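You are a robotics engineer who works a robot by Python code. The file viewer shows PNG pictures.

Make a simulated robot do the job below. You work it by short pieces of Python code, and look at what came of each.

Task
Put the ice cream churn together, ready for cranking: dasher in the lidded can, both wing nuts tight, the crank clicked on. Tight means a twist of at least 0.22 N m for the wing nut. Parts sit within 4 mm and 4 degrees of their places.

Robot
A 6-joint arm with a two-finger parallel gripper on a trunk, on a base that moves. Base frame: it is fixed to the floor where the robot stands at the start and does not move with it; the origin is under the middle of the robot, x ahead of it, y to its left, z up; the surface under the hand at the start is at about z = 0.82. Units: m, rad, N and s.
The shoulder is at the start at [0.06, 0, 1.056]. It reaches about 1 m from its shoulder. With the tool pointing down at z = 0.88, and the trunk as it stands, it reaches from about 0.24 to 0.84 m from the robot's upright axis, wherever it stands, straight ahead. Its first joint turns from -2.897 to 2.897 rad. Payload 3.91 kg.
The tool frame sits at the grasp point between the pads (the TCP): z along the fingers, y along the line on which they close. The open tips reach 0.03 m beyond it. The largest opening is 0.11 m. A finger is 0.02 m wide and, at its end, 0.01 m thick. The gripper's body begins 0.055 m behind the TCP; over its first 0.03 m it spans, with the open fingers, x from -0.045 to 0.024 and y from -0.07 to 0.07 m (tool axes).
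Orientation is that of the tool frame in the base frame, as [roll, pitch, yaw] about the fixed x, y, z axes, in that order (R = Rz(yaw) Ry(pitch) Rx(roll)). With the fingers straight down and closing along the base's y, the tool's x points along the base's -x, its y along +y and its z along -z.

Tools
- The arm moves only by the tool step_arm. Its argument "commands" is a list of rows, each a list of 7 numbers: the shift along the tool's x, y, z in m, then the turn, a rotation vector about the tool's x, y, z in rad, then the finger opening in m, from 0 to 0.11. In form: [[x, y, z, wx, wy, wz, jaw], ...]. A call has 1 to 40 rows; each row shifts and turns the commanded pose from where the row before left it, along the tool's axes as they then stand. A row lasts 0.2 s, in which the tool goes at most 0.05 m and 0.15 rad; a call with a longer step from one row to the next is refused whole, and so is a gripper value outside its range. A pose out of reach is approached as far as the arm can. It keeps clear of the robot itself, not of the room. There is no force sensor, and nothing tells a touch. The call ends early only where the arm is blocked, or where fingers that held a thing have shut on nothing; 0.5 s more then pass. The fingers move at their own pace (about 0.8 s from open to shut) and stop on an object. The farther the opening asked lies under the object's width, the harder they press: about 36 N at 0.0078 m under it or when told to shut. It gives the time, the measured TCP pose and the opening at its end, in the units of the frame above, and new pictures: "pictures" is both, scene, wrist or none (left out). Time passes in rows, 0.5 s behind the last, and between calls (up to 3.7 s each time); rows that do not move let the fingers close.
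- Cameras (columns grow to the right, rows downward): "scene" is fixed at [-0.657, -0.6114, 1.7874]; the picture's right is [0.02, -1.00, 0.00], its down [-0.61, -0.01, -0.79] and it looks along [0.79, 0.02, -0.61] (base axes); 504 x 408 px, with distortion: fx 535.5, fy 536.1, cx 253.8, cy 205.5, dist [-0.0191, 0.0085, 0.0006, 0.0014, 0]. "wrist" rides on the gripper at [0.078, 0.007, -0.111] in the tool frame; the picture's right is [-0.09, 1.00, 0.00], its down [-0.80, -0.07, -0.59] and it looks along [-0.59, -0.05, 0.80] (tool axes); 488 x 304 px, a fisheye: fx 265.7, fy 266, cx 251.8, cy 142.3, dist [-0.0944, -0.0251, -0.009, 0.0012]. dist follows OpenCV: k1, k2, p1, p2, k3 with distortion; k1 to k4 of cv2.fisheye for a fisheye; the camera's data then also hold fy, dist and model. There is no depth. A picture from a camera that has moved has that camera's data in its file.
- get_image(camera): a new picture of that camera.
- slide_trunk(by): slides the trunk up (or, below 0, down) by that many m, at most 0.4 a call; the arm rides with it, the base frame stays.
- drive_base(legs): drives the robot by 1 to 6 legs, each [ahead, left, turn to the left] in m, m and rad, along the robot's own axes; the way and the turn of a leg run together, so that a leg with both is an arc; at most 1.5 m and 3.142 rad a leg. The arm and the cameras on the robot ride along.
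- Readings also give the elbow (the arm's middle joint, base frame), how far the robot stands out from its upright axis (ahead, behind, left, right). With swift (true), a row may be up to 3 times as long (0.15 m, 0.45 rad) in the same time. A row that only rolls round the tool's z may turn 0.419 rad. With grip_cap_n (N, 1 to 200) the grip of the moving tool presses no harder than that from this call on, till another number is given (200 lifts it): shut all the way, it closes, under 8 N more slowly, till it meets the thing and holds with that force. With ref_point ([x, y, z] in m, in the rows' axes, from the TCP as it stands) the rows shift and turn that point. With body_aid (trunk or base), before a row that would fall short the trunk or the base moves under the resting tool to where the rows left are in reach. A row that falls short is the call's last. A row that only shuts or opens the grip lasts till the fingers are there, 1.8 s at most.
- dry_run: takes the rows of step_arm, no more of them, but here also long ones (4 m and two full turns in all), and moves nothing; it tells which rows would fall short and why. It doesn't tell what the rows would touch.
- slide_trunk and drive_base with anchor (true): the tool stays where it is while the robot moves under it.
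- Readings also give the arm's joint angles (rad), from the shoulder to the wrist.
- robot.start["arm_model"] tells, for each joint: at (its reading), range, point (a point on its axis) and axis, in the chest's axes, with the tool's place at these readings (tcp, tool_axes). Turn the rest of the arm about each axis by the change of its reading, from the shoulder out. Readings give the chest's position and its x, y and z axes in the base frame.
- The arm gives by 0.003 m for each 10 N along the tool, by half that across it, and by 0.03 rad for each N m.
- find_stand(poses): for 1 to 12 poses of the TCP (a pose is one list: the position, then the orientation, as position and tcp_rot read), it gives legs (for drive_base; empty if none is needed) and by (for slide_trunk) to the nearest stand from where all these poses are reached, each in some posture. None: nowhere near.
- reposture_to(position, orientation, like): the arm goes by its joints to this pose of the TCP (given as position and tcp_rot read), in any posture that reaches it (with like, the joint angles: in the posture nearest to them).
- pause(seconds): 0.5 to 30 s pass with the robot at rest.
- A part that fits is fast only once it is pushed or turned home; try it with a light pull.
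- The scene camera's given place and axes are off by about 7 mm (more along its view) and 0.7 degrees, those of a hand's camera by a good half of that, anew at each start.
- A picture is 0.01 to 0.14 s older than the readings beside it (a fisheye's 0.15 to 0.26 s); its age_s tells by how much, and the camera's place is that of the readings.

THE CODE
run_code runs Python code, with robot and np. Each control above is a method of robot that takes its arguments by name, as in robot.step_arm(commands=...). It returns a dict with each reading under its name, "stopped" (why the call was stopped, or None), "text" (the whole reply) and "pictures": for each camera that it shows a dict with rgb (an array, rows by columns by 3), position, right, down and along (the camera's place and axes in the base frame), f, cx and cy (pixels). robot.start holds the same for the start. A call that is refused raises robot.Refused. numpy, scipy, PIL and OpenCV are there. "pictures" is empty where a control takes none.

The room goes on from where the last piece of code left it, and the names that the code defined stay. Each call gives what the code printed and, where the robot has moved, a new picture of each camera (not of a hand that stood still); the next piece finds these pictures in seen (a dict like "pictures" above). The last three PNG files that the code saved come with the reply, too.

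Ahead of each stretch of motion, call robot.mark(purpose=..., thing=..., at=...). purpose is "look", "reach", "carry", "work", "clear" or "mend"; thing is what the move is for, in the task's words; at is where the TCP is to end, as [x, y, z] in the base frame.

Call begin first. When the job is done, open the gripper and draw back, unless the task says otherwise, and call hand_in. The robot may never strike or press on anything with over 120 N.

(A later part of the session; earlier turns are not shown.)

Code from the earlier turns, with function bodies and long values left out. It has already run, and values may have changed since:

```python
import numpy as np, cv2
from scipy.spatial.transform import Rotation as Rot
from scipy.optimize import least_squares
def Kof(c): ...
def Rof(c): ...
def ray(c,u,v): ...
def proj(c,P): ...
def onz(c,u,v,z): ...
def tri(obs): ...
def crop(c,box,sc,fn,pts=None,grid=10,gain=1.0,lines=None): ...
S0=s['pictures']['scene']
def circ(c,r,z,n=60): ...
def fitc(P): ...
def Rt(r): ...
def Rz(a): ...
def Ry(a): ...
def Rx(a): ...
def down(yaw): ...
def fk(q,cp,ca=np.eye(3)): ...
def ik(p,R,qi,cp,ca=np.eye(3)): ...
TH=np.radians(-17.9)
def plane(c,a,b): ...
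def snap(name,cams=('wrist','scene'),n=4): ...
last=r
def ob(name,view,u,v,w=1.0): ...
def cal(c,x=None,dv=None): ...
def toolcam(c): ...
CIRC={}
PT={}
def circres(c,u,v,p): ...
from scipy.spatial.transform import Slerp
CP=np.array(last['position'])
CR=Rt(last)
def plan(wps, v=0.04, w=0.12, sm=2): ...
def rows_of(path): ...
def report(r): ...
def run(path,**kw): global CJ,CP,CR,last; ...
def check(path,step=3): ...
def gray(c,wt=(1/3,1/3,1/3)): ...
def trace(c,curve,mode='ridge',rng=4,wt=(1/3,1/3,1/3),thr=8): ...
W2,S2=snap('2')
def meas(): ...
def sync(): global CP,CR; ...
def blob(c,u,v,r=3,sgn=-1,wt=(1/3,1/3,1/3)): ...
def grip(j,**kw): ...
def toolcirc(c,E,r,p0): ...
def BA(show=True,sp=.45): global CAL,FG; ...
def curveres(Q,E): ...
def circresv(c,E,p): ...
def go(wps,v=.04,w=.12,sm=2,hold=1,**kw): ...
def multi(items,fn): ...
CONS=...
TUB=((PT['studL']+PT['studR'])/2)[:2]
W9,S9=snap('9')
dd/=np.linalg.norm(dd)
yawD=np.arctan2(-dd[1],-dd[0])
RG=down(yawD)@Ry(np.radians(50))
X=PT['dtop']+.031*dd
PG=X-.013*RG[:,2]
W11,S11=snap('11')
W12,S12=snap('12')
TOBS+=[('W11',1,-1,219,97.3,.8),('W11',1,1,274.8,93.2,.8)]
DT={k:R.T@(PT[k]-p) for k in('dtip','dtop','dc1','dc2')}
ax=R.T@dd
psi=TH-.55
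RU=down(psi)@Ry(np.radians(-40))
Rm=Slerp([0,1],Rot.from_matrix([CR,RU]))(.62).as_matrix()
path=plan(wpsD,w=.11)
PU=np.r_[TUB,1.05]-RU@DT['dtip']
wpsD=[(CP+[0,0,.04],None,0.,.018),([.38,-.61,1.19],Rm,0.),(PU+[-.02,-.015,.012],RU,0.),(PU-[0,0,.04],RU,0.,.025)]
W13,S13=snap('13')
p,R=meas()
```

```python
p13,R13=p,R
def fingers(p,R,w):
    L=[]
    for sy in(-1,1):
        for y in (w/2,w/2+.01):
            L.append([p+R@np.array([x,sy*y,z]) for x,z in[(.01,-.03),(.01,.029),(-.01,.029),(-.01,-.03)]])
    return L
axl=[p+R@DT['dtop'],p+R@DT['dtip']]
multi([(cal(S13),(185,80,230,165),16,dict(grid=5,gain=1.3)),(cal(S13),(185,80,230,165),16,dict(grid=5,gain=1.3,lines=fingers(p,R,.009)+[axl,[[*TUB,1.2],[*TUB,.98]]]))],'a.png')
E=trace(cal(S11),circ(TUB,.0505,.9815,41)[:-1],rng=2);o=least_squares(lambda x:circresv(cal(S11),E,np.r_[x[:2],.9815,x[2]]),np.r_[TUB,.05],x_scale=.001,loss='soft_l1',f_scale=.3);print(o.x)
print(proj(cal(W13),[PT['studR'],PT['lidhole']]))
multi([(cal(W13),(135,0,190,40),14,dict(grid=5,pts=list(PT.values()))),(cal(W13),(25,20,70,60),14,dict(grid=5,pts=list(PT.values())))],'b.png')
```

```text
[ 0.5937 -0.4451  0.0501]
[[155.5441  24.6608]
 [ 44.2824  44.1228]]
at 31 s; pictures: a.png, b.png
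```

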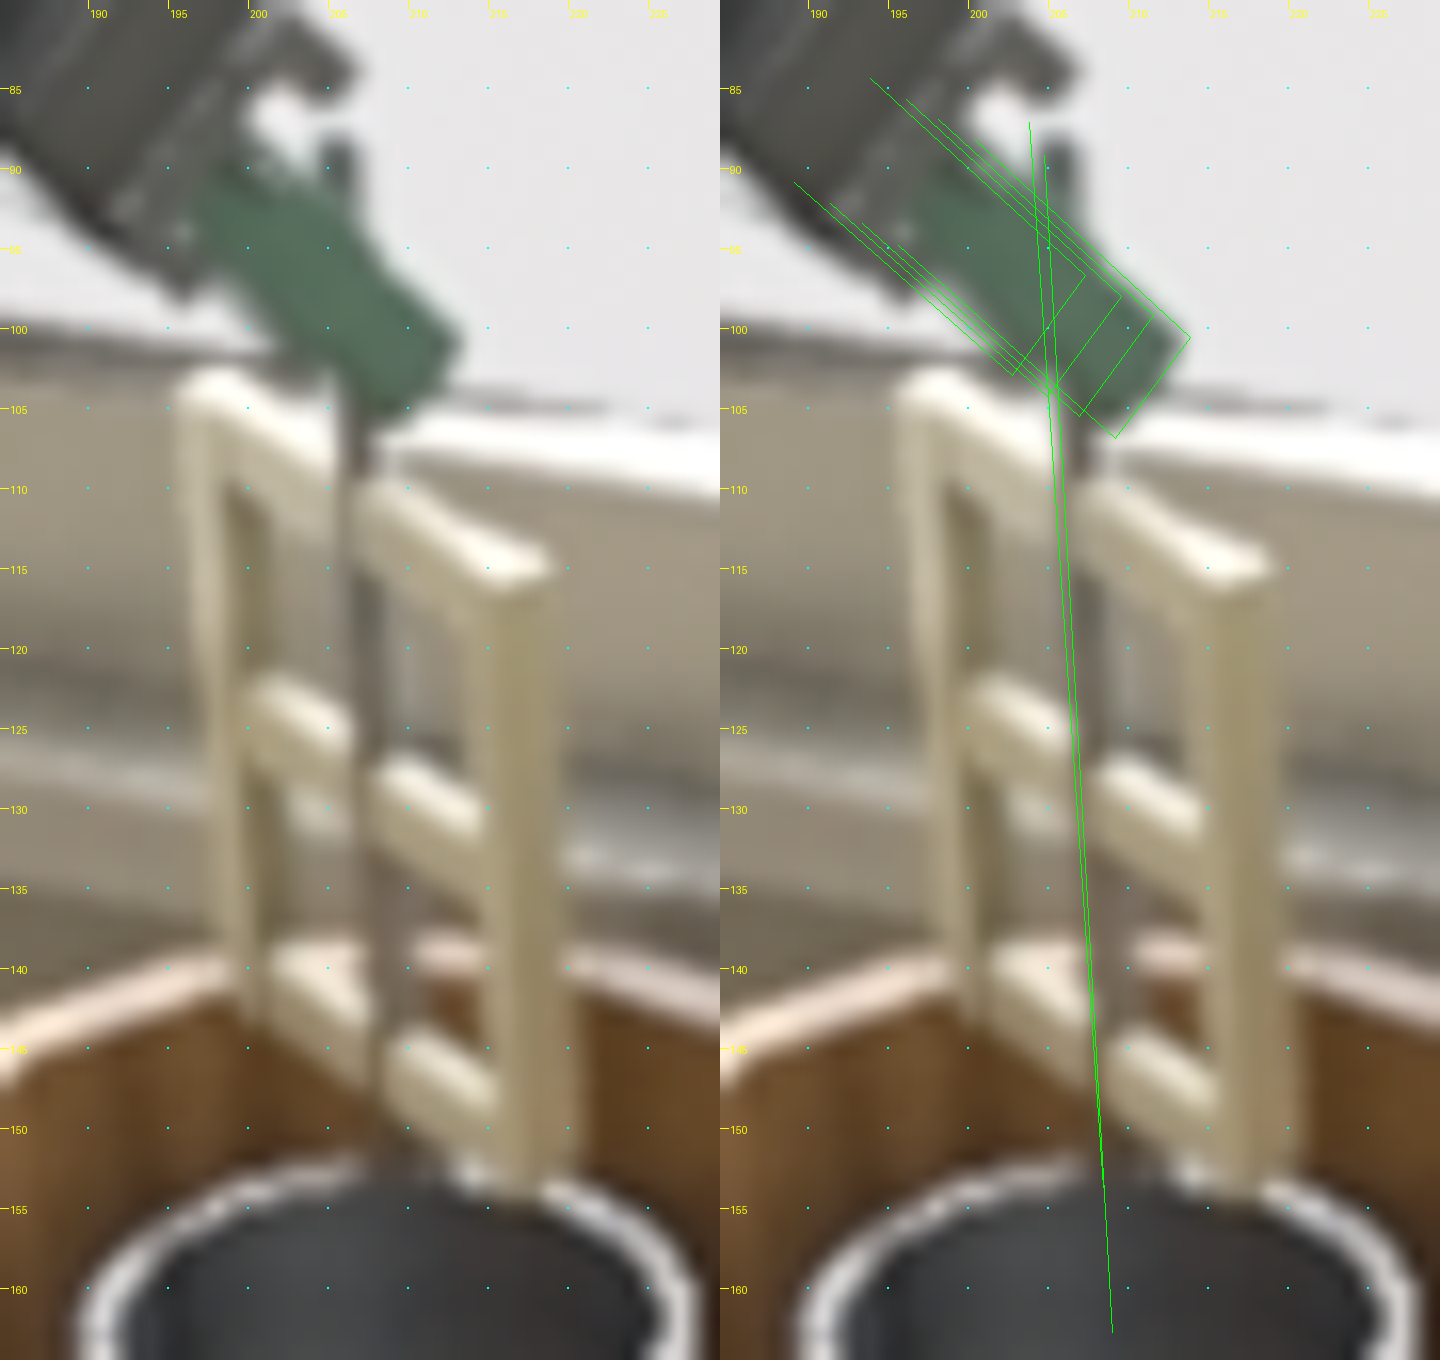

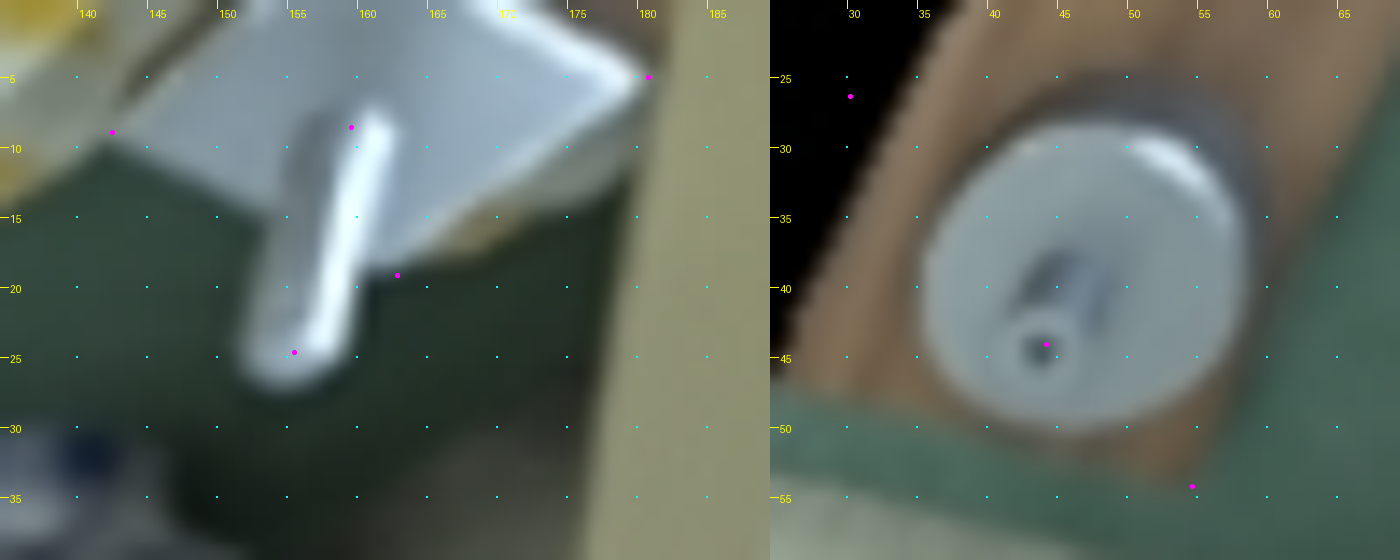

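```python
def onplane(c,u,v,p0,n):
    d=ray(c,u,v);return c['position']+d*((p0-c['position'])@n)/(d@n)
perp=np.array([-ax[2],0,ax[0]])
for uv in [(205.8,88),(205.8,90),(206.9,107.5),(208.9,139.5),(209.6,152),((195.5+219)/2,(103.3+115.3)/2),((198.5+221.2)/2,146)]:
    q=R13.T@(onplane(cal(S13),*uv,p13,R13[:,1])-p13);print(uv,q,'along',q@ax,'perp',q@perp)
print({k:(v@ax,v@perp) for k,v in DT.items()})
for uv in [(170.6,82.2),(322.6,69.8),(176,88.7),(320.3,77.5)]:
    tc=cal(toolcam(W12))
    print([ (lambda q:(round(q@ax,4),round(q[1],4)))(onplane(tc,*uv,perp*h,perp)) for h in (.006,.008,.016,.018)])
```

```text
(205.8, 88) [-0.0217  0.     -0.0046] along -0.017404094535711165 perp 0.013705102752263153
(205.8, 90) [-0.0179  0.     -0.0008] along -0.012064038029938282 perp 0.013306197265702684
(206.9, 107.5) [0.0135 0.     0.0367] along 0.036795316234822815 perp 0.013106080337415732
(208.9, 139.5) [0.0746 0.     0.1094] along 0.131772401742942 perp 0.01265478663618089
(209.6, 152) [0.1    0.     0.1392] along 0.17091596363159825 perp 0.012195030974687503
(207.25, 109.3) [ 0.0164 -0.      0.0413] along 0.04218143117676296 perp 0.013813815252195915
(209.85, 146) [0.0867 0.     0.1265] along 0.15270041955574318 perp 0.0143089160720573
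{'dtip': (np.float64(0.1748721295427834), np.float64(0.008190819677188913)), 'dtop': (np.float64(-0.021279737652670237), np.float64(0.008129686192242995)), 'dc1': (np.float64(0.04021830205483219), np.float64(0.004605246724755647)), 'dc2': (np.float64(0.040188043751197174), np.float64(0.006122502247956306))}
[(np.float64(0.0395), np.float64(-0.0448)), (np.float64(0.0406), np.float64(-0.0457)), (np.float64(0.045), np.float64(-0.049)), (np.float64(0.0461), np.float64(-0.0498))]
[(np.float64(0.0399), np.float64(0.0449)), (np.float64(0.041), np.float64(0.0454)), (np.float64(0.0454), np.float64(0.0475)), (np.float64(0.0466), np.float64(0.048))]
[(np.float64(0.0346), np.float64(-0.0409)), (np.float64(0.0356), np.float64(-0.0417)), (np.float64(0.0397), np.float64(-0.0448)), (np.float64(0.0407), np.float64(-0.0455))]
[(np.float64(0.0348), np.float64(0.0426)), (np.float64(0.0358), np.float64(0.0431)), (np.float64(0.04), np.float64(0.0451)), (np.float64(0.041), np.float64(0.0456))]
at 31 s; pictures: none, as the robot has not moved
```

```python
ax[1]=0;ax/=np.linalg.norm(ax);perp=np.array([-ax[2],0,ax[0]])
tipT=.174*ax+.0126*perp;topT=-.02*ax+.0128*perp
def align(R,a,b):
    v=np.cross(R@a,b);return Rot.from_rotvec(v).as_matrix()@R
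RU=align(RU,ax,[0,0,-1.]);CAN=np.array([.5932,-.4453])
tp=lambda z:np.r_[CAN,z]-RU@tipT
sync()
wps=[(tp(.995),RU,0.,.012),(tp(.95),RU,0.,.015),(tp(.852),RU,0.,.025)]
check(plan(wps))
go(wps)
W14,S14=snap('14');p,R=meas();print(p,R@ax,p+R@tipT,p+R@topT)
crop(cal(W14),(60,0,440,200),4,'a.png',pts=list(PT.values()),lines=[circ(CAN,.0505,.9815)],grid=10,gain=1.2)
crop(cal(S14),(130,90,270,200),10,'b.png',lines=[[[*CAN,1.05],[*CAN,.98]]],grid=10,gain=1.2)
```

```text
0 [ 0.5856 -0.4375  1.1821] [ 0.01  0.6   0.    1.21 -0.65  0.93  1.15] 
3 [ 0.585  -0.4357  1.1478] [ 0.01  0.63  0.    1.28 -0.69  0.86  1.21] 
6 [ 0.585  -0.4357  1.0949] [ 0.01  0.68  0.    1.36 -0.77  0.76  1.33] 
9 [ 0.585  -0.4357  1.032 ] [ 0.03  0.76  0.    1.45 -0.91  0.64  1.51] 
10 [ 0.585  -0.4357  1.026 ] [ 0.03  0.76  0.    1.45 -0.93  0.63  1.53] 
max joint step 0.06440334348322119 rows 11
every row is in reach
t 33.8 stop None pos [ 0.5846 -0.4357  1.0252] err mm [-0.4  0.  -0.8] rot err mrad [ 2.1 -0.8  6.5] w 0.0089 q [0.028, 0.764, 0.0, 1.457, -0.937, 0.625, 1.532] trunk 1.0545
[ 0.5838 -0.4355  1.0251] [ 0.0018  0.0005 -1.    ] [ 0.5924 -0.4449  0.8511] [ 0.5921 -0.4451  1.0451]
at 34 s; pictures: scene, wrist, a.png, b.png
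```

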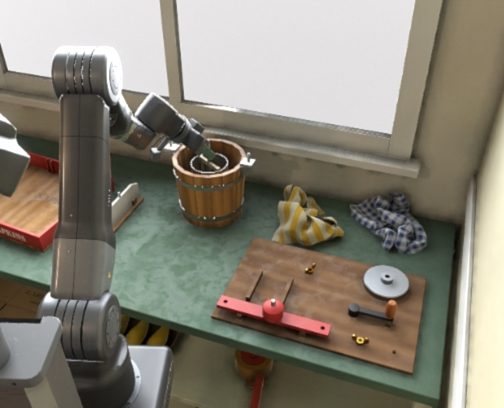

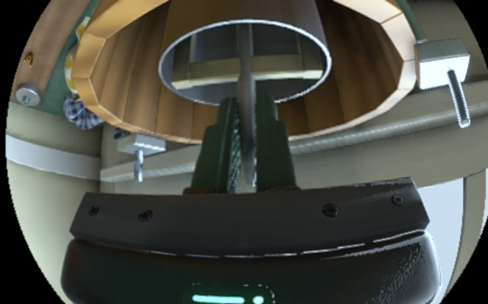

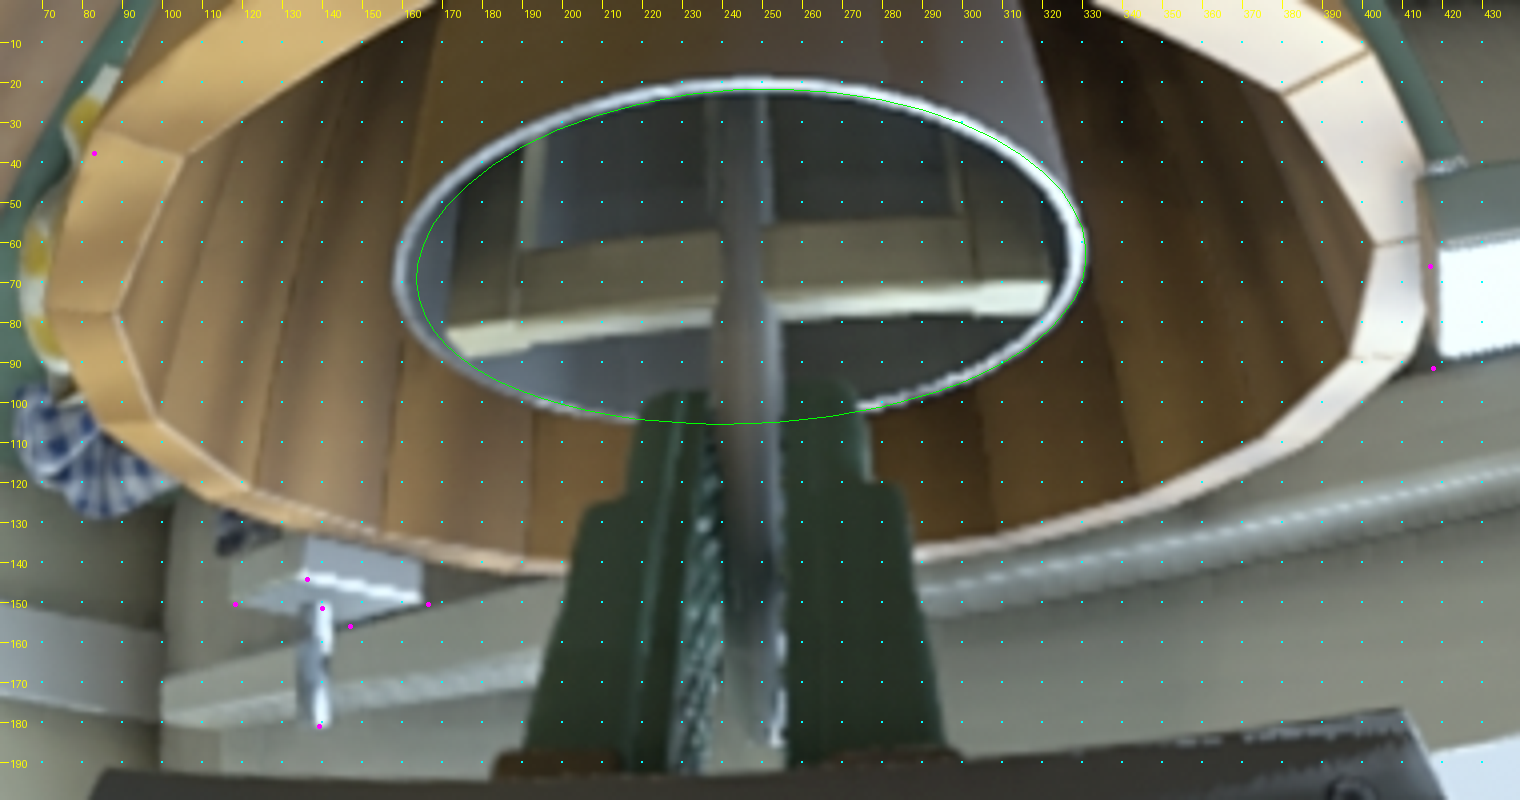

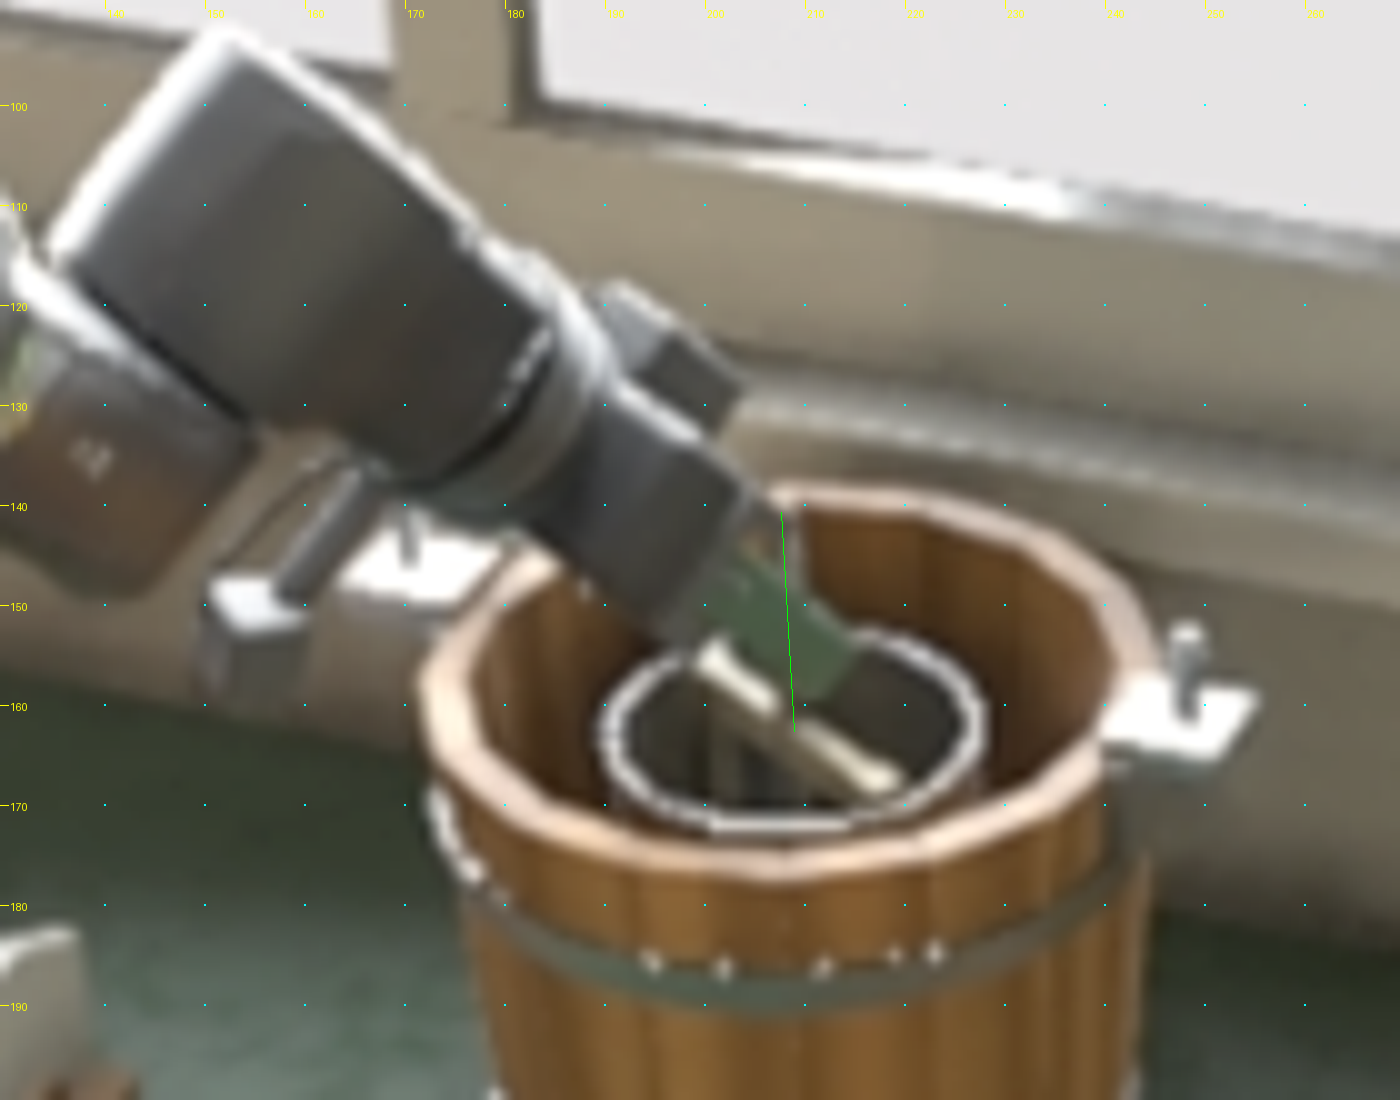

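```python
E9=trace(cal(W9),circ(CAN,.0505,.9815,31)[:-1],rng=3);E9=E9[E9[:,1]<183]
E14=trace(cal(W14),circ(CAN+[-.002,0],.0505,.9815,31)[:-1],rng=3.5);E14=E14[~((E14[:,1]>90)&(E14[:,0]>212)&(E14[:,0]<280))]
ES=trace(cal(S11),circ(CAN,.0505,.9815,21)[:-1],rng=2)
CIRC['can1']=dict(init=[*CAN,.9815,.0505],obs=[('W9',*e,.6) for e in E9]+[('W14',*e,.6) for e in E14]+[('S11',*e,.6) for e in ES])
CONS.append(lambda P:(P['can1'][3]-P['can0'][3])/.0001)
ob('lidhole','W13',43.8,44.5,.8);ob('studR','W13',155.2,25,.6);ob('eRfi','W13',180.6,5.2,.5);ob('eRno','W13',142,9.5,.5)
multi([(cal(W14),(108,125,178,195),11,dict(grid=10,pts=list(PT.values()))),(cal(W14),(408,35,488,135),10,dict(grid=10,pts=list(PT.values())))],'b.png')
```

```text
at 34 s; pictures: b.png
```

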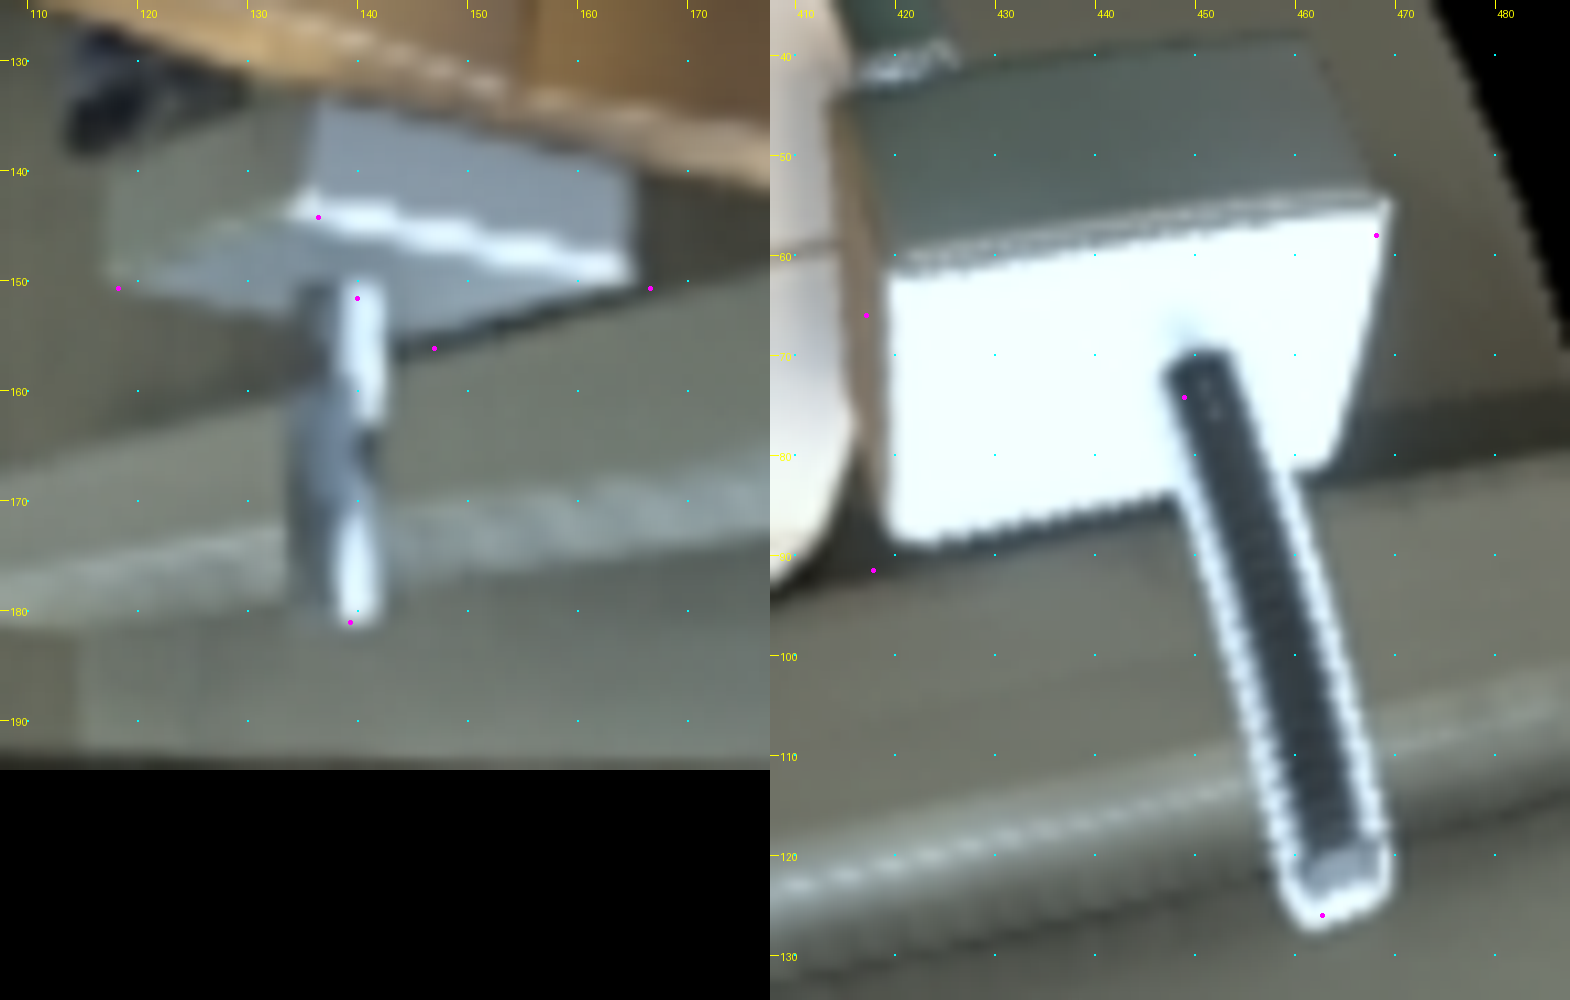

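```python
for k,q in dict(eLni=(419.2,61.2),eLno=(469.6,54.5),eLfi=(419.6,89.4),studL=(464.8,124.5),baseL=(450.3,71.3),eRni=(134.8,143.5),eRfi=(165.2,149.8),eRno=(117,150),baseR=(138.3,151),studR=(137.8,181)).items(): ob(k,'W14',*q,.5)
BA(show=['studL','studR','baseL','baseR','eLni','eLno','eLfi','eRni','eRno','eRfi','bNL','nutA','lidhole','holeL','holeR'])
TUB=((PT['studL']+PT['studR'])/2)[:2];print(TUB)
def toolpose(c):
    a=cal(c);b=cal(toolcam(c));R=Rof(a)@Rof(b).T;return a['position']-R@b['position'],R
p,R=toolpose(W14);print(p,p+R@tipT,p+R@topT)
```

```text
holeL [ 0.2009 -0.5134  0.8516] S0:0.1,0.1 W0:0.2,0.1 W1:0.1,0.0
holeR [ 0.1287 -0.7334  0.8516] S0:-0.1,-0.0 W0:-0.0,-0.0 W1:-0.3,-0.0
lidhole [ 0.2864 -0.9016  0.8597] S0:0.1,-0.1 W0:0.0,0.3 W2:0.3,0.3 W3:-0.1,-0.3 W4:-0.0,-0.2 W5:-0.2,-0.1 W6:-0.2,0.2 W13:0.2,-0.1
nutA [ 0.3237 -0.7173  0.8411] S0:0.2,-0.3 W0:-0.3,0.1 W1:-0.2,0.4 W2:-0.0,-0.2 W3:0.1,-0.0 W4:0.1,-0.2 W10:-0.1,0.3 W11:0.2,-0.1
bNL [ 0.1753 -0.4814  0.8283] S0:0.2,0.2 W0:-0.2,0.1 W1:0.3,0.1
studL [ 0.6299 -0.3357  1.0357] S2:0.0,-0.2 W2:0.1,-0.4 W5:-0.1,-0.3 W6:0.1,-0.5 W7:0.0,0.1 W14:-0.3,-0.1
studR [ 0.5565 -0.5553  1.0356] S1:-0.0,-0.0 W6:-0.4,0.1 W7:-0.5,0.7 W13:-0.0,-0.3 W14:0.1,-0.1
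baseL [ 0.6298 -0.3357  1.0096] W5:-0.8,0.1 S2:-0.0,0.2 W2:-0.2,-0.2 W6:0.4,0.2 W7:-0.9,0.1 W14:-0.3,0.1
baseR [ 0.5565 -0.5553  1.0097] S1:-0.0,0.1 W6:-0.5,-0.1 W7:0.1,-0.5 W14:0.2,-0.2
eLni [ 0.609  -0.3498  1.0093] W6:0.2,0.2 W5:-0.2,0.1 S6:-0.3,-0.2 W7:0.3,-0.6 W14:-0.2,0.8
eLno [ 0.6194 -0.3178  1.0095] W6:0.6,0.1 W5:-0.2,-0.0 S6:0.3,-0.3 W2:-0.2,-0.2 W7:-0.0,-0.5 W14:-0.3,0.4
eLfi [ 0.6382 -0.3596  1.0096] W6:0.2,0.1 W5:0.2,-0.4 S6:-0.5,0.3 W2:-0.1,-0.2 W7:-0.1,0.5 W14:-0.3,-0.2
eRni [ 0.5479 -0.5309  1.0095] W6:-0.1,-0.2 S6:-0.1,-0.5 W7:-0.1,0.1 W14:0.0,-0.2
eRno [ 0.537  -0.5629  1.0095] W6:-0.1,0.2 S6:-0.3,-0.3 W7:-0.4,0.2 W13:0.2,-0.5 W14:-0.2,-0.0
eRfi [ 0.5773 -0.5408  1.0096] W6:-0.6,-0.4 S6:0.5,0.3 W7:0.6,0.2 W13:-0.1,-0.3 W14:0.1,0.0
can0 [ 0.3757 -0.6301  0.9777  0.0502] rms S0:0.18 W0:0.17 W1:0.38 W2:0.15 W3:0.25
seat [ 0.5931 -0.4457  0.8559  0.0612] rms W5:0.20 W6:0.49 W7:0.21
can1 [ 0.5918 -0.4455  0.9816  0.0502] rms S11:0.17 W14:0.21 W9:0.52
tips W0:0.3,-0.5 W0:-0.4,0.1 W0:-0.3,-0.2 W0:-0.4,-0.2 S1:-0.1,-0.2 S1:-0.0,0.1 S2:-0.1,0.3 S2:-0.4,0.5 W10:-0.2,0.2 W10:0.2,0.0 W10:0.2,0.7 W10:0.5,0.7 S10:0.6,-0.0 W11:-0.3,0.4 W11:0.0,0.4
cons [ 0.   0.  -0.1  0.3  0.2 -0.3 -0.1  0.   0.4 -0.6 -0.1  0.1 -0.1 -0.2  0.2 -0.   0.1  0.3  0.6 -0.3]
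CAL [ 0.0024 -0.0019  0.0065  0.0006 -0.0052 -0.0086 -0.0075  0.0004  0.0059  0.0027 -0.0052 -0.0042] 
sd  [0.0003 0.0005 0.0006 0.0016 0.0016 0.0014 0.0027 0.0027 0.003  0.002  0.0021 0.0019] FG [0.0095 0.0005 0.0297] cost 48.25001309925816 334 pt sd [0.0009 0.0007 0.0014]
dv {'W4': [0.2, -0.5, -0.0, 0.6, 0.2, 0.5], 'W5': [-0.4, -0.4, 0.1, 0.7, -1.2, -0.7], 'W6': [0.5, -0.0, -0.6, 0.5, 1.1, 0.4], 'W7': [0.0, 0.4, 0.1, -0.5, -0.0, -0.3], 'W9': [-0.5, -0.3, -0.5, 0.2, -0.5, -0.1]}
[ 0.5932 -0.4455]
[ 0.5842 -0.4358  1.025 ] [ 0.5929 -0.4452  0.851 ] [ 0.5926 -0.4454  1.045 ]
at 34 s; pictures: none, as the robot has not moved
```

```python
CAN=np.array([.5921,-.4455])
CP,CR=p,meas()[1]
go([(tp(.835),RU,0.,.006)],sm=1)
W15,S15=snap('15');p,R=meas();print(p,R@ax,p+R@tipT,p+R@topT)
crop(cal(W15),(140,0,350,200),7,'a.png',lines=[circ(CAN,.0502,.9815)],grid=10,gain=1.4)
```

```text
t 34.9 stop None pos [ 0.584  -0.4338  1.0131] err mm [0.1 2.1 4.1] rot err mrad [-5.  -1.7 -4.8] w 0.0089 q [0.03, 0.785, 0.0, 1.47, -0.981, 0.613, 1.588] trunk 1.0547
[ 0.5837 -0.4337  1.013 ] [ 0.0025 -0.0047 -1.    ] [ 0.5923 -0.4441  0.8391] [ 0.5919 -0.4434  1.0331]
at 35 s; pictures: scene, wrist, a.png
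```

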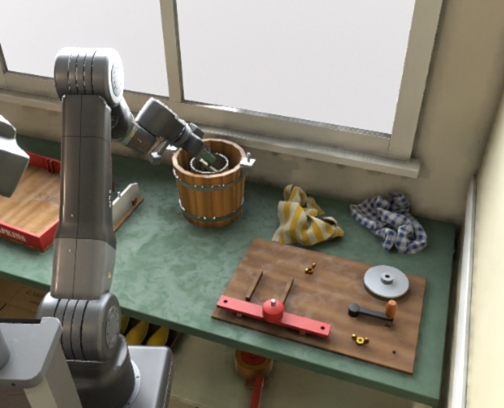

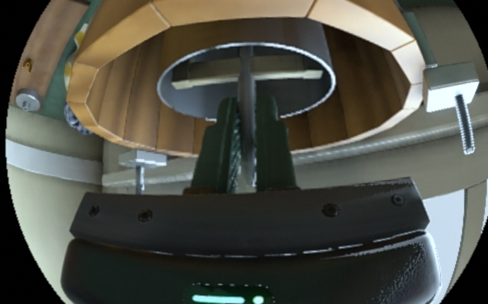

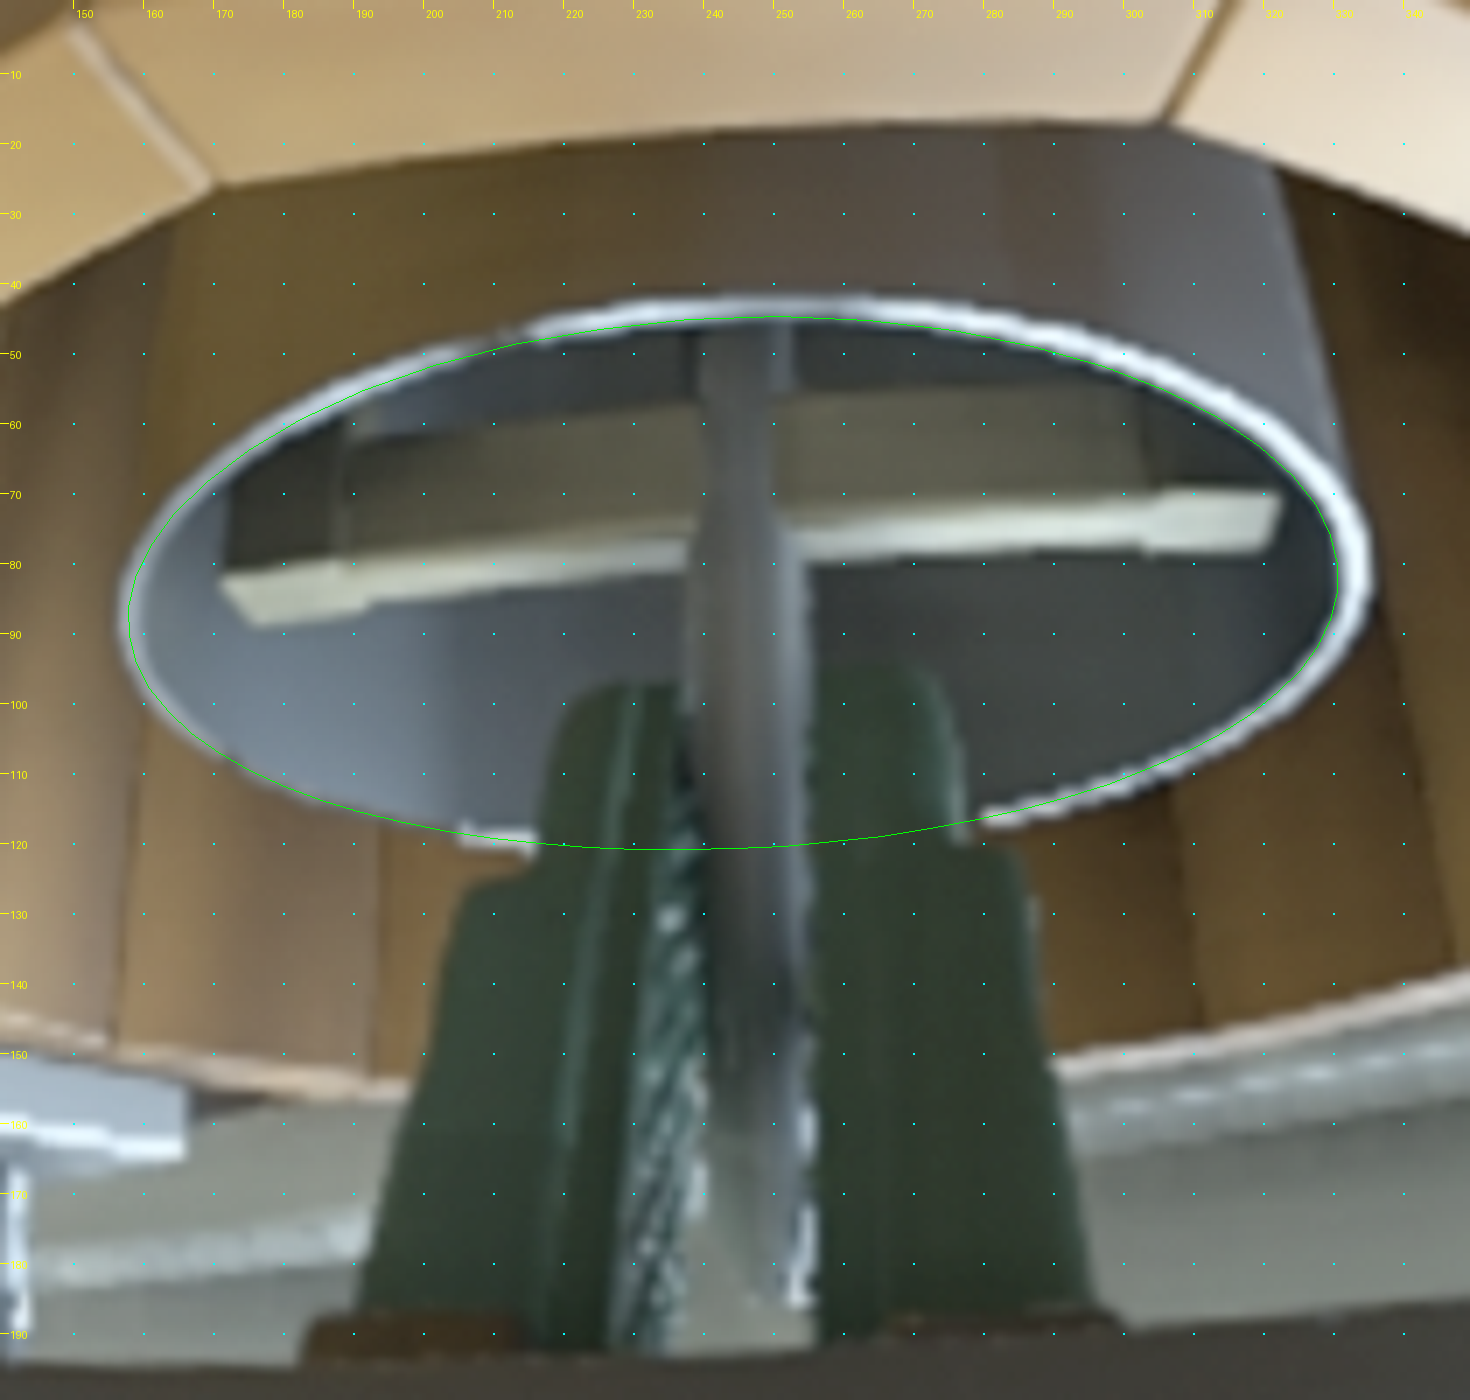

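```python
robot.mark(purpose="clear",thing="dasher",at=[0.565,-0.415,1.08])
run([(CP+[0,0,.003],CR,0.),(CP+[0,0,.003],CR,.035),(CP+[0,0,.003],CR,.035)])
W16,S16=snap('16');p,R=meas()
crop(cal(W16),(140,0,350,200),7,'a.png',lines=[circ(CAN,.0502,.9815)],grid=10,gain=1.4)
crop(cal(S16),(170,120,260,190),16,'b.png',lines=[[[*CAN,1.033],[*CAN,.98]]],grid=10,gain=1.2)
```

```text
t 36.0 stop None pos [ 0.5843 -0.4342  1.0134] err mm [0.4 1.7 1.4] rot err mrad [ 6.1  0.6 -1.2] w 0.0348 q [0.03, 0.784, 0.0, 1.466, -0.96, 0.613, 1.569] trunk 1.0545
at 36 s; pictures: scene, wrist, a.png, b.png
```

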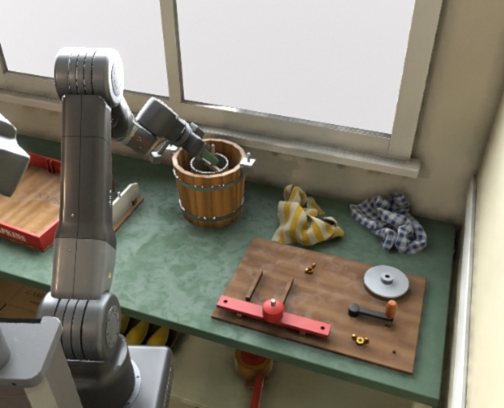

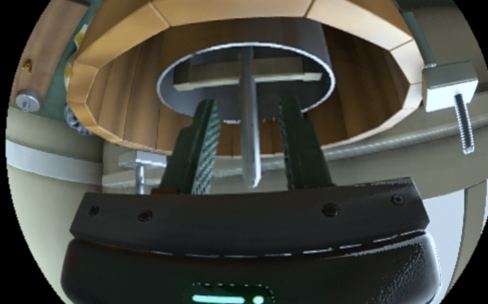

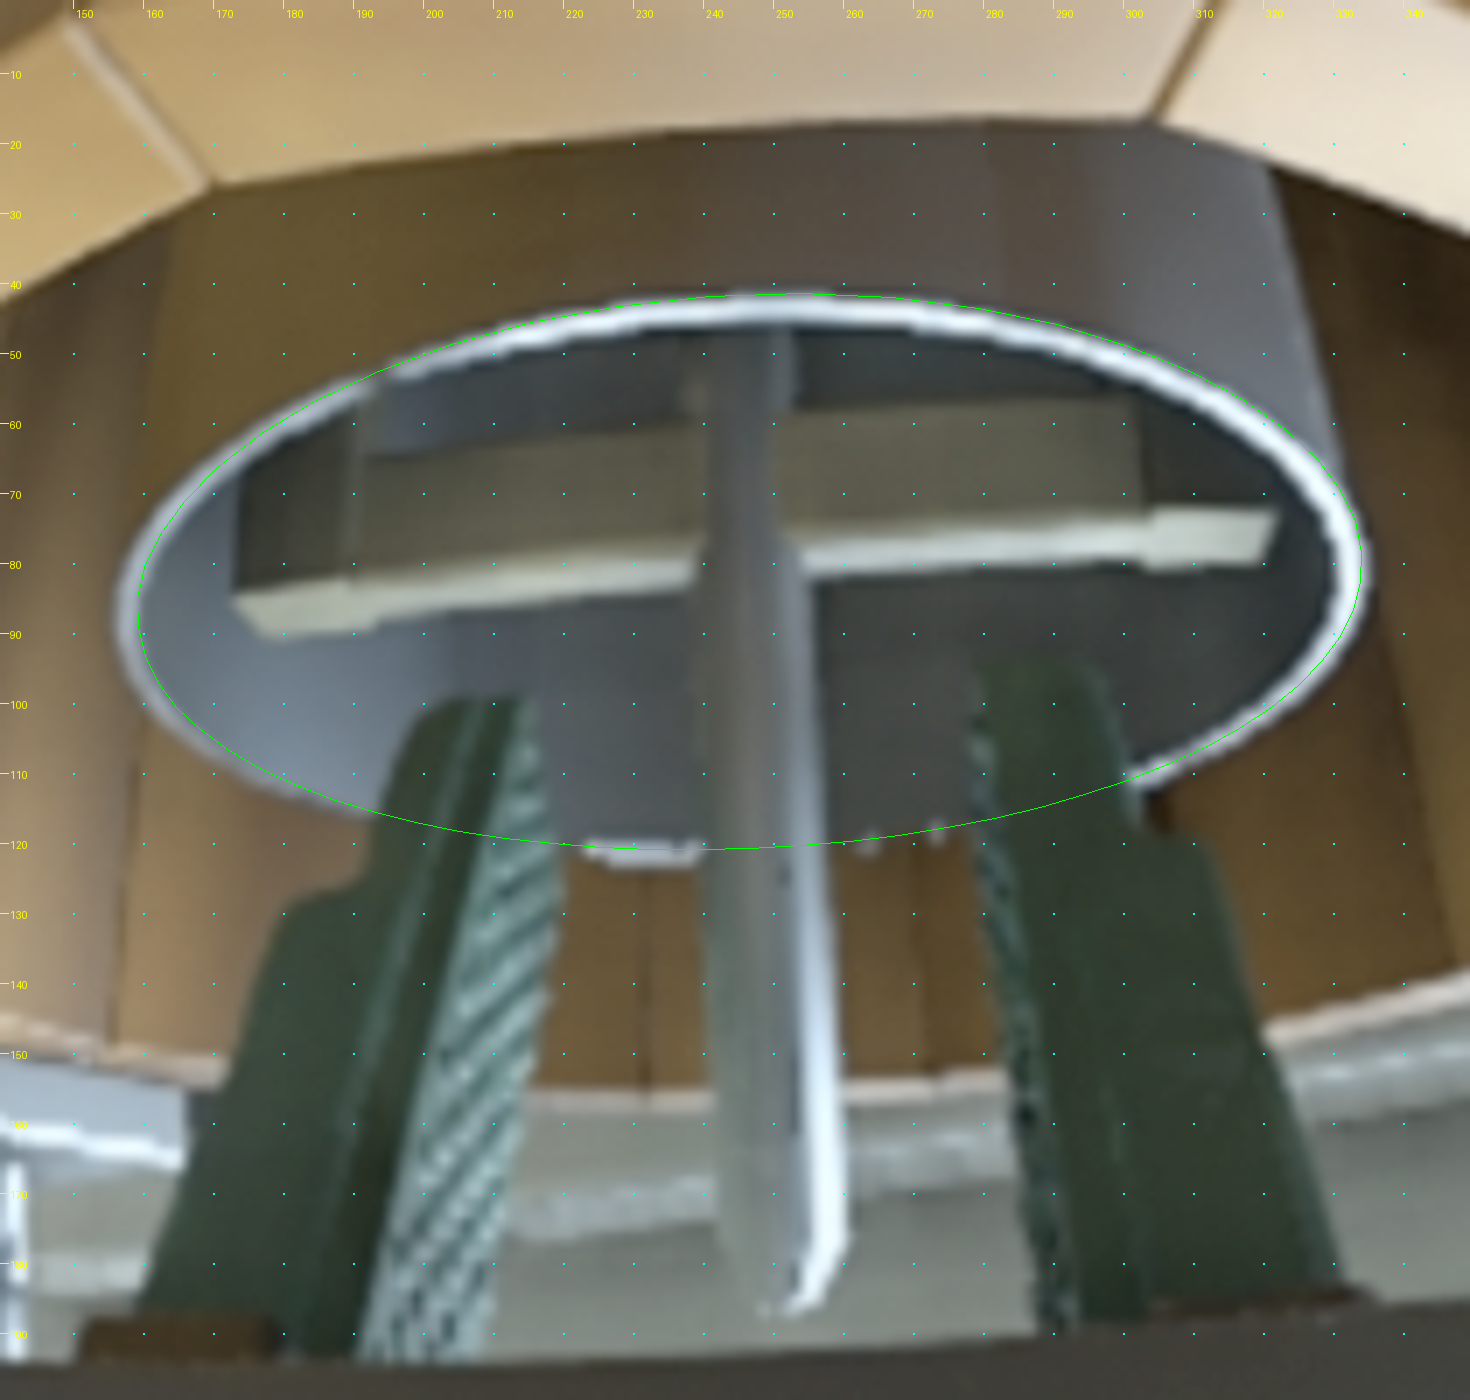

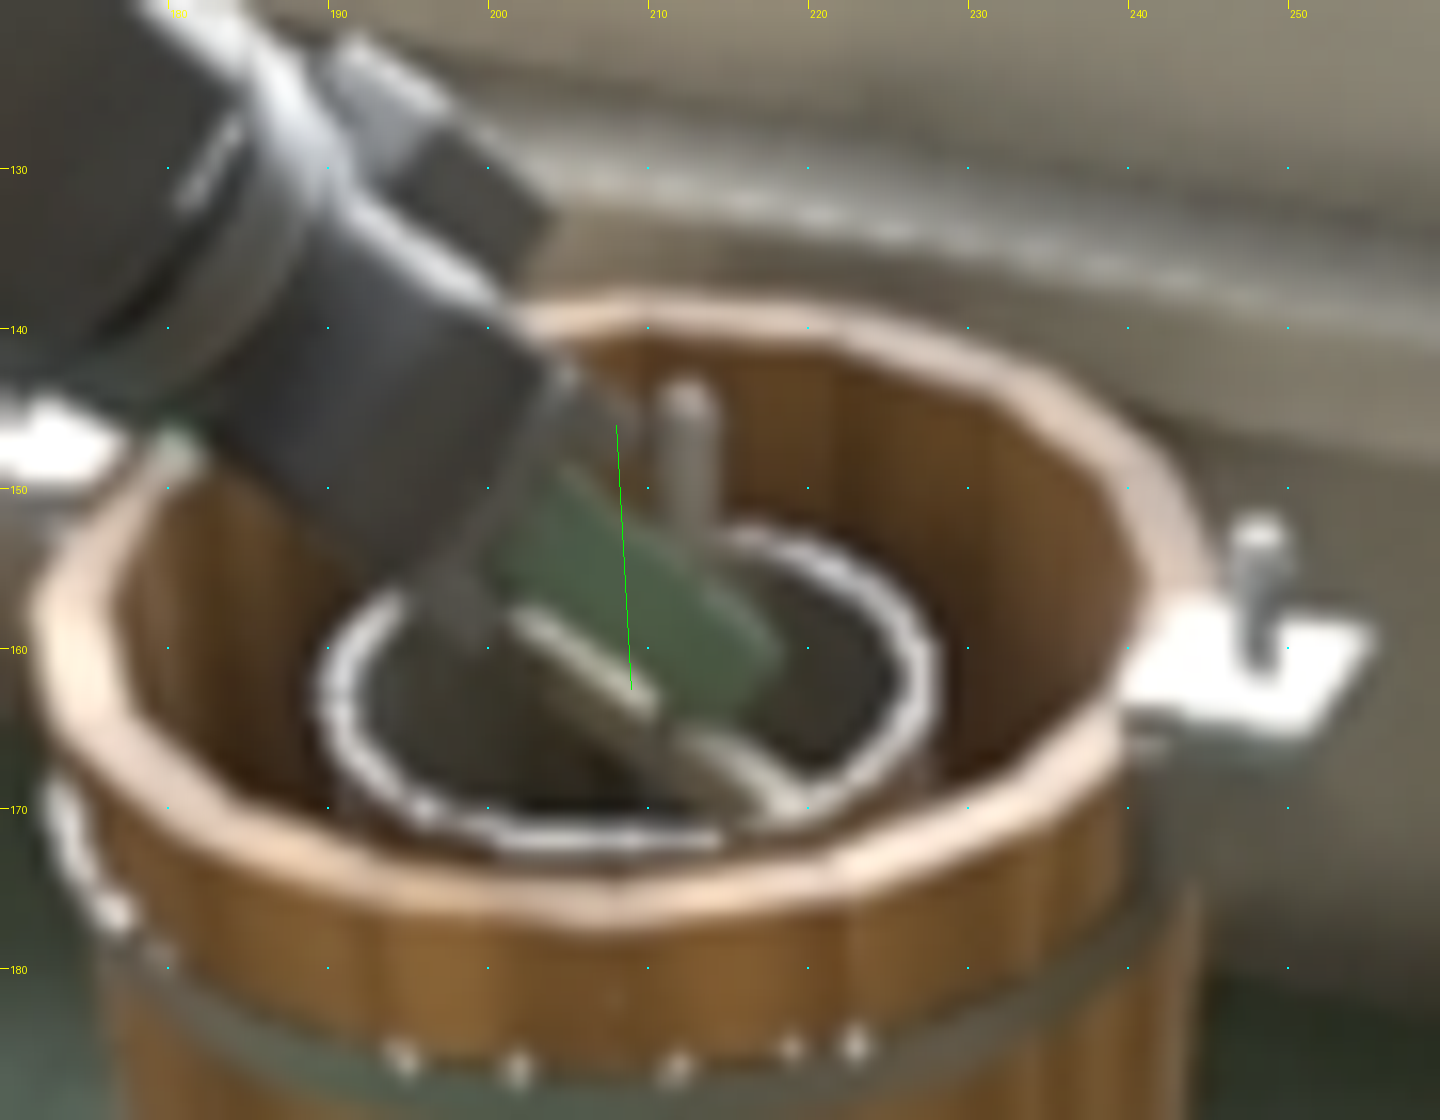

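```python
L0=PT['lidhole'][:2]
def rz(c,uvs,z,C): return np.round([np.linalg.norm(onz(cal(c),*q,z)[:2]-C) for q in uvs],4)
for z in (.839,.842,.845,.848):
    print(z,rz(S0,[(363.2,278),(382,264.5),(408.5,283),(389,297)],z,L0),rz(W2,[(58,70),(80,40.5),(101,70),(82,99)],z,L0))
print('hub',rz(S0,[(380.6,276),(393,277),(387,280.3)],.8597,L0),rz(W2,[(72,66),(72.5,82.7),(77.5,74),(67,74)],.8597,L0))
yawL=np.radians(-50);RL=down(yawL)
sync()
wps=[(CP-.06*CR[:,2],None,.045,.025),([.50,-.47,1.10],Slerp([0,1],Rot.from_matrix([CR,RL]))(.2).as_matrix(),.055),([.40,-.69,1.06],Slerp([0,1],Rot.from_matrix([CR,RL]))(.65).as_matrix(),.06),([*L0,.93],RL,.06)]
check(plan(wps))
```

```text
0.839 [0.0547 0.0608 0.0551 0.0506] [0.0607 0.0535 0.0528 0.0566]
0.842 [0.055  0.0576 0.0542 0.0534] [0.0578 0.0546 0.0547 0.0549]
0.845 [0.0554 0.0545 0.0535 0.0563] [0.0549 0.0558 0.0567 0.0533]
0.848 [0.0559 0.0513 0.053  0.0591] [0.0521 0.057  0.0587 0.0519]
hub [0.0158 0.0144 0.016 ] [0.0158 0.0146 0.0133 0.0145]
0 [ 0.5814 -0.432   1.0181] [ 0.02  0.77  0.    1.47 -0.95  0.62  1.56] 
3 [ 0.5446 -0.4231  1.0687] [ 0.    0.63  0.    1.52 -0.8   0.7   1.42] 
6 [ 0.4818 -0.5101  1.0927] [ 0.2   0.53  0.    1.49 -0.43  0.77  0.93] 
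9 [ 0.4335 -0.6164  1.0734] [ 0.45  0.59  0.    1.37 -0.18  0.87  0.51] 
12 [ 0.3849 -0.7182  1.0426] [ 0.67  0.72  0.    1.2  -0.05  1.02  0.22] 
15 [ 0.3357 -0.8099  0.9863] [ 0.84  0.9   0.    1.01 -0.    1.12  0.03] 
18 [ 0.2907 -0.8936  0.9349] [ 0.97  1.11  0.    0.74  0.    1.28 -0.1 ] 
19 [ 0.2864 -0.9016  0.93  ] [ 0.98  1.14  0.    0.71  0.    1.3  -0.11] 
max joint step 0.16712683753526325 rows 20
every row is in reach
at 36 s; pictures: scene, wrist
```

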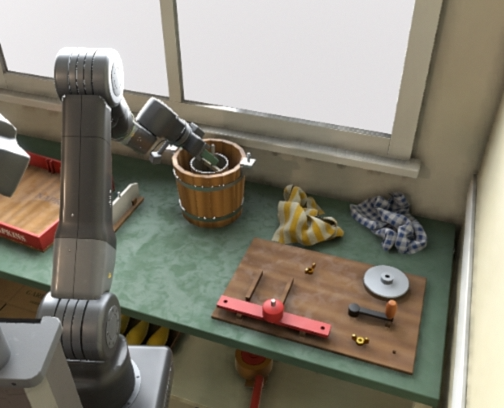

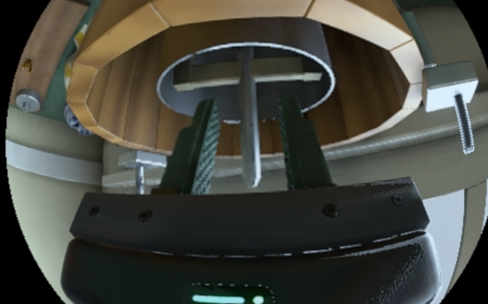

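```python
robot.mark(purpose="reach",thing="lid",at=[float(L0[0]),float(L0[1]),0.877])
go(wps)
W17,S17=snap('17')
crop(cal(W17),(60,0,440,200),4,'a.png',pts=list(PT.values()),lines=[circ(L0,.055,.844),circ(L0,.015,.8597)],grid=10)
crop(cal(S17),(170,120,260,190),16,'b.png',lines=[[[*CAN,1.033],[*CAN,.98]]],grid=10,gain=1.2)
```

```text
t 41.1 stop None pos [ 0.2875 -0.9033  0.9303] err mm [ 1.1 -1.7  0.3] rot err mrad [1.9 2.4 1.1] w 0.0608 q [0.977, 1.133, 0.0, 0.717, -0.003, 1.292, -0.106] trunk 1.0556
at 41 s; pictures: scene, wrist, a.png, b.png
```

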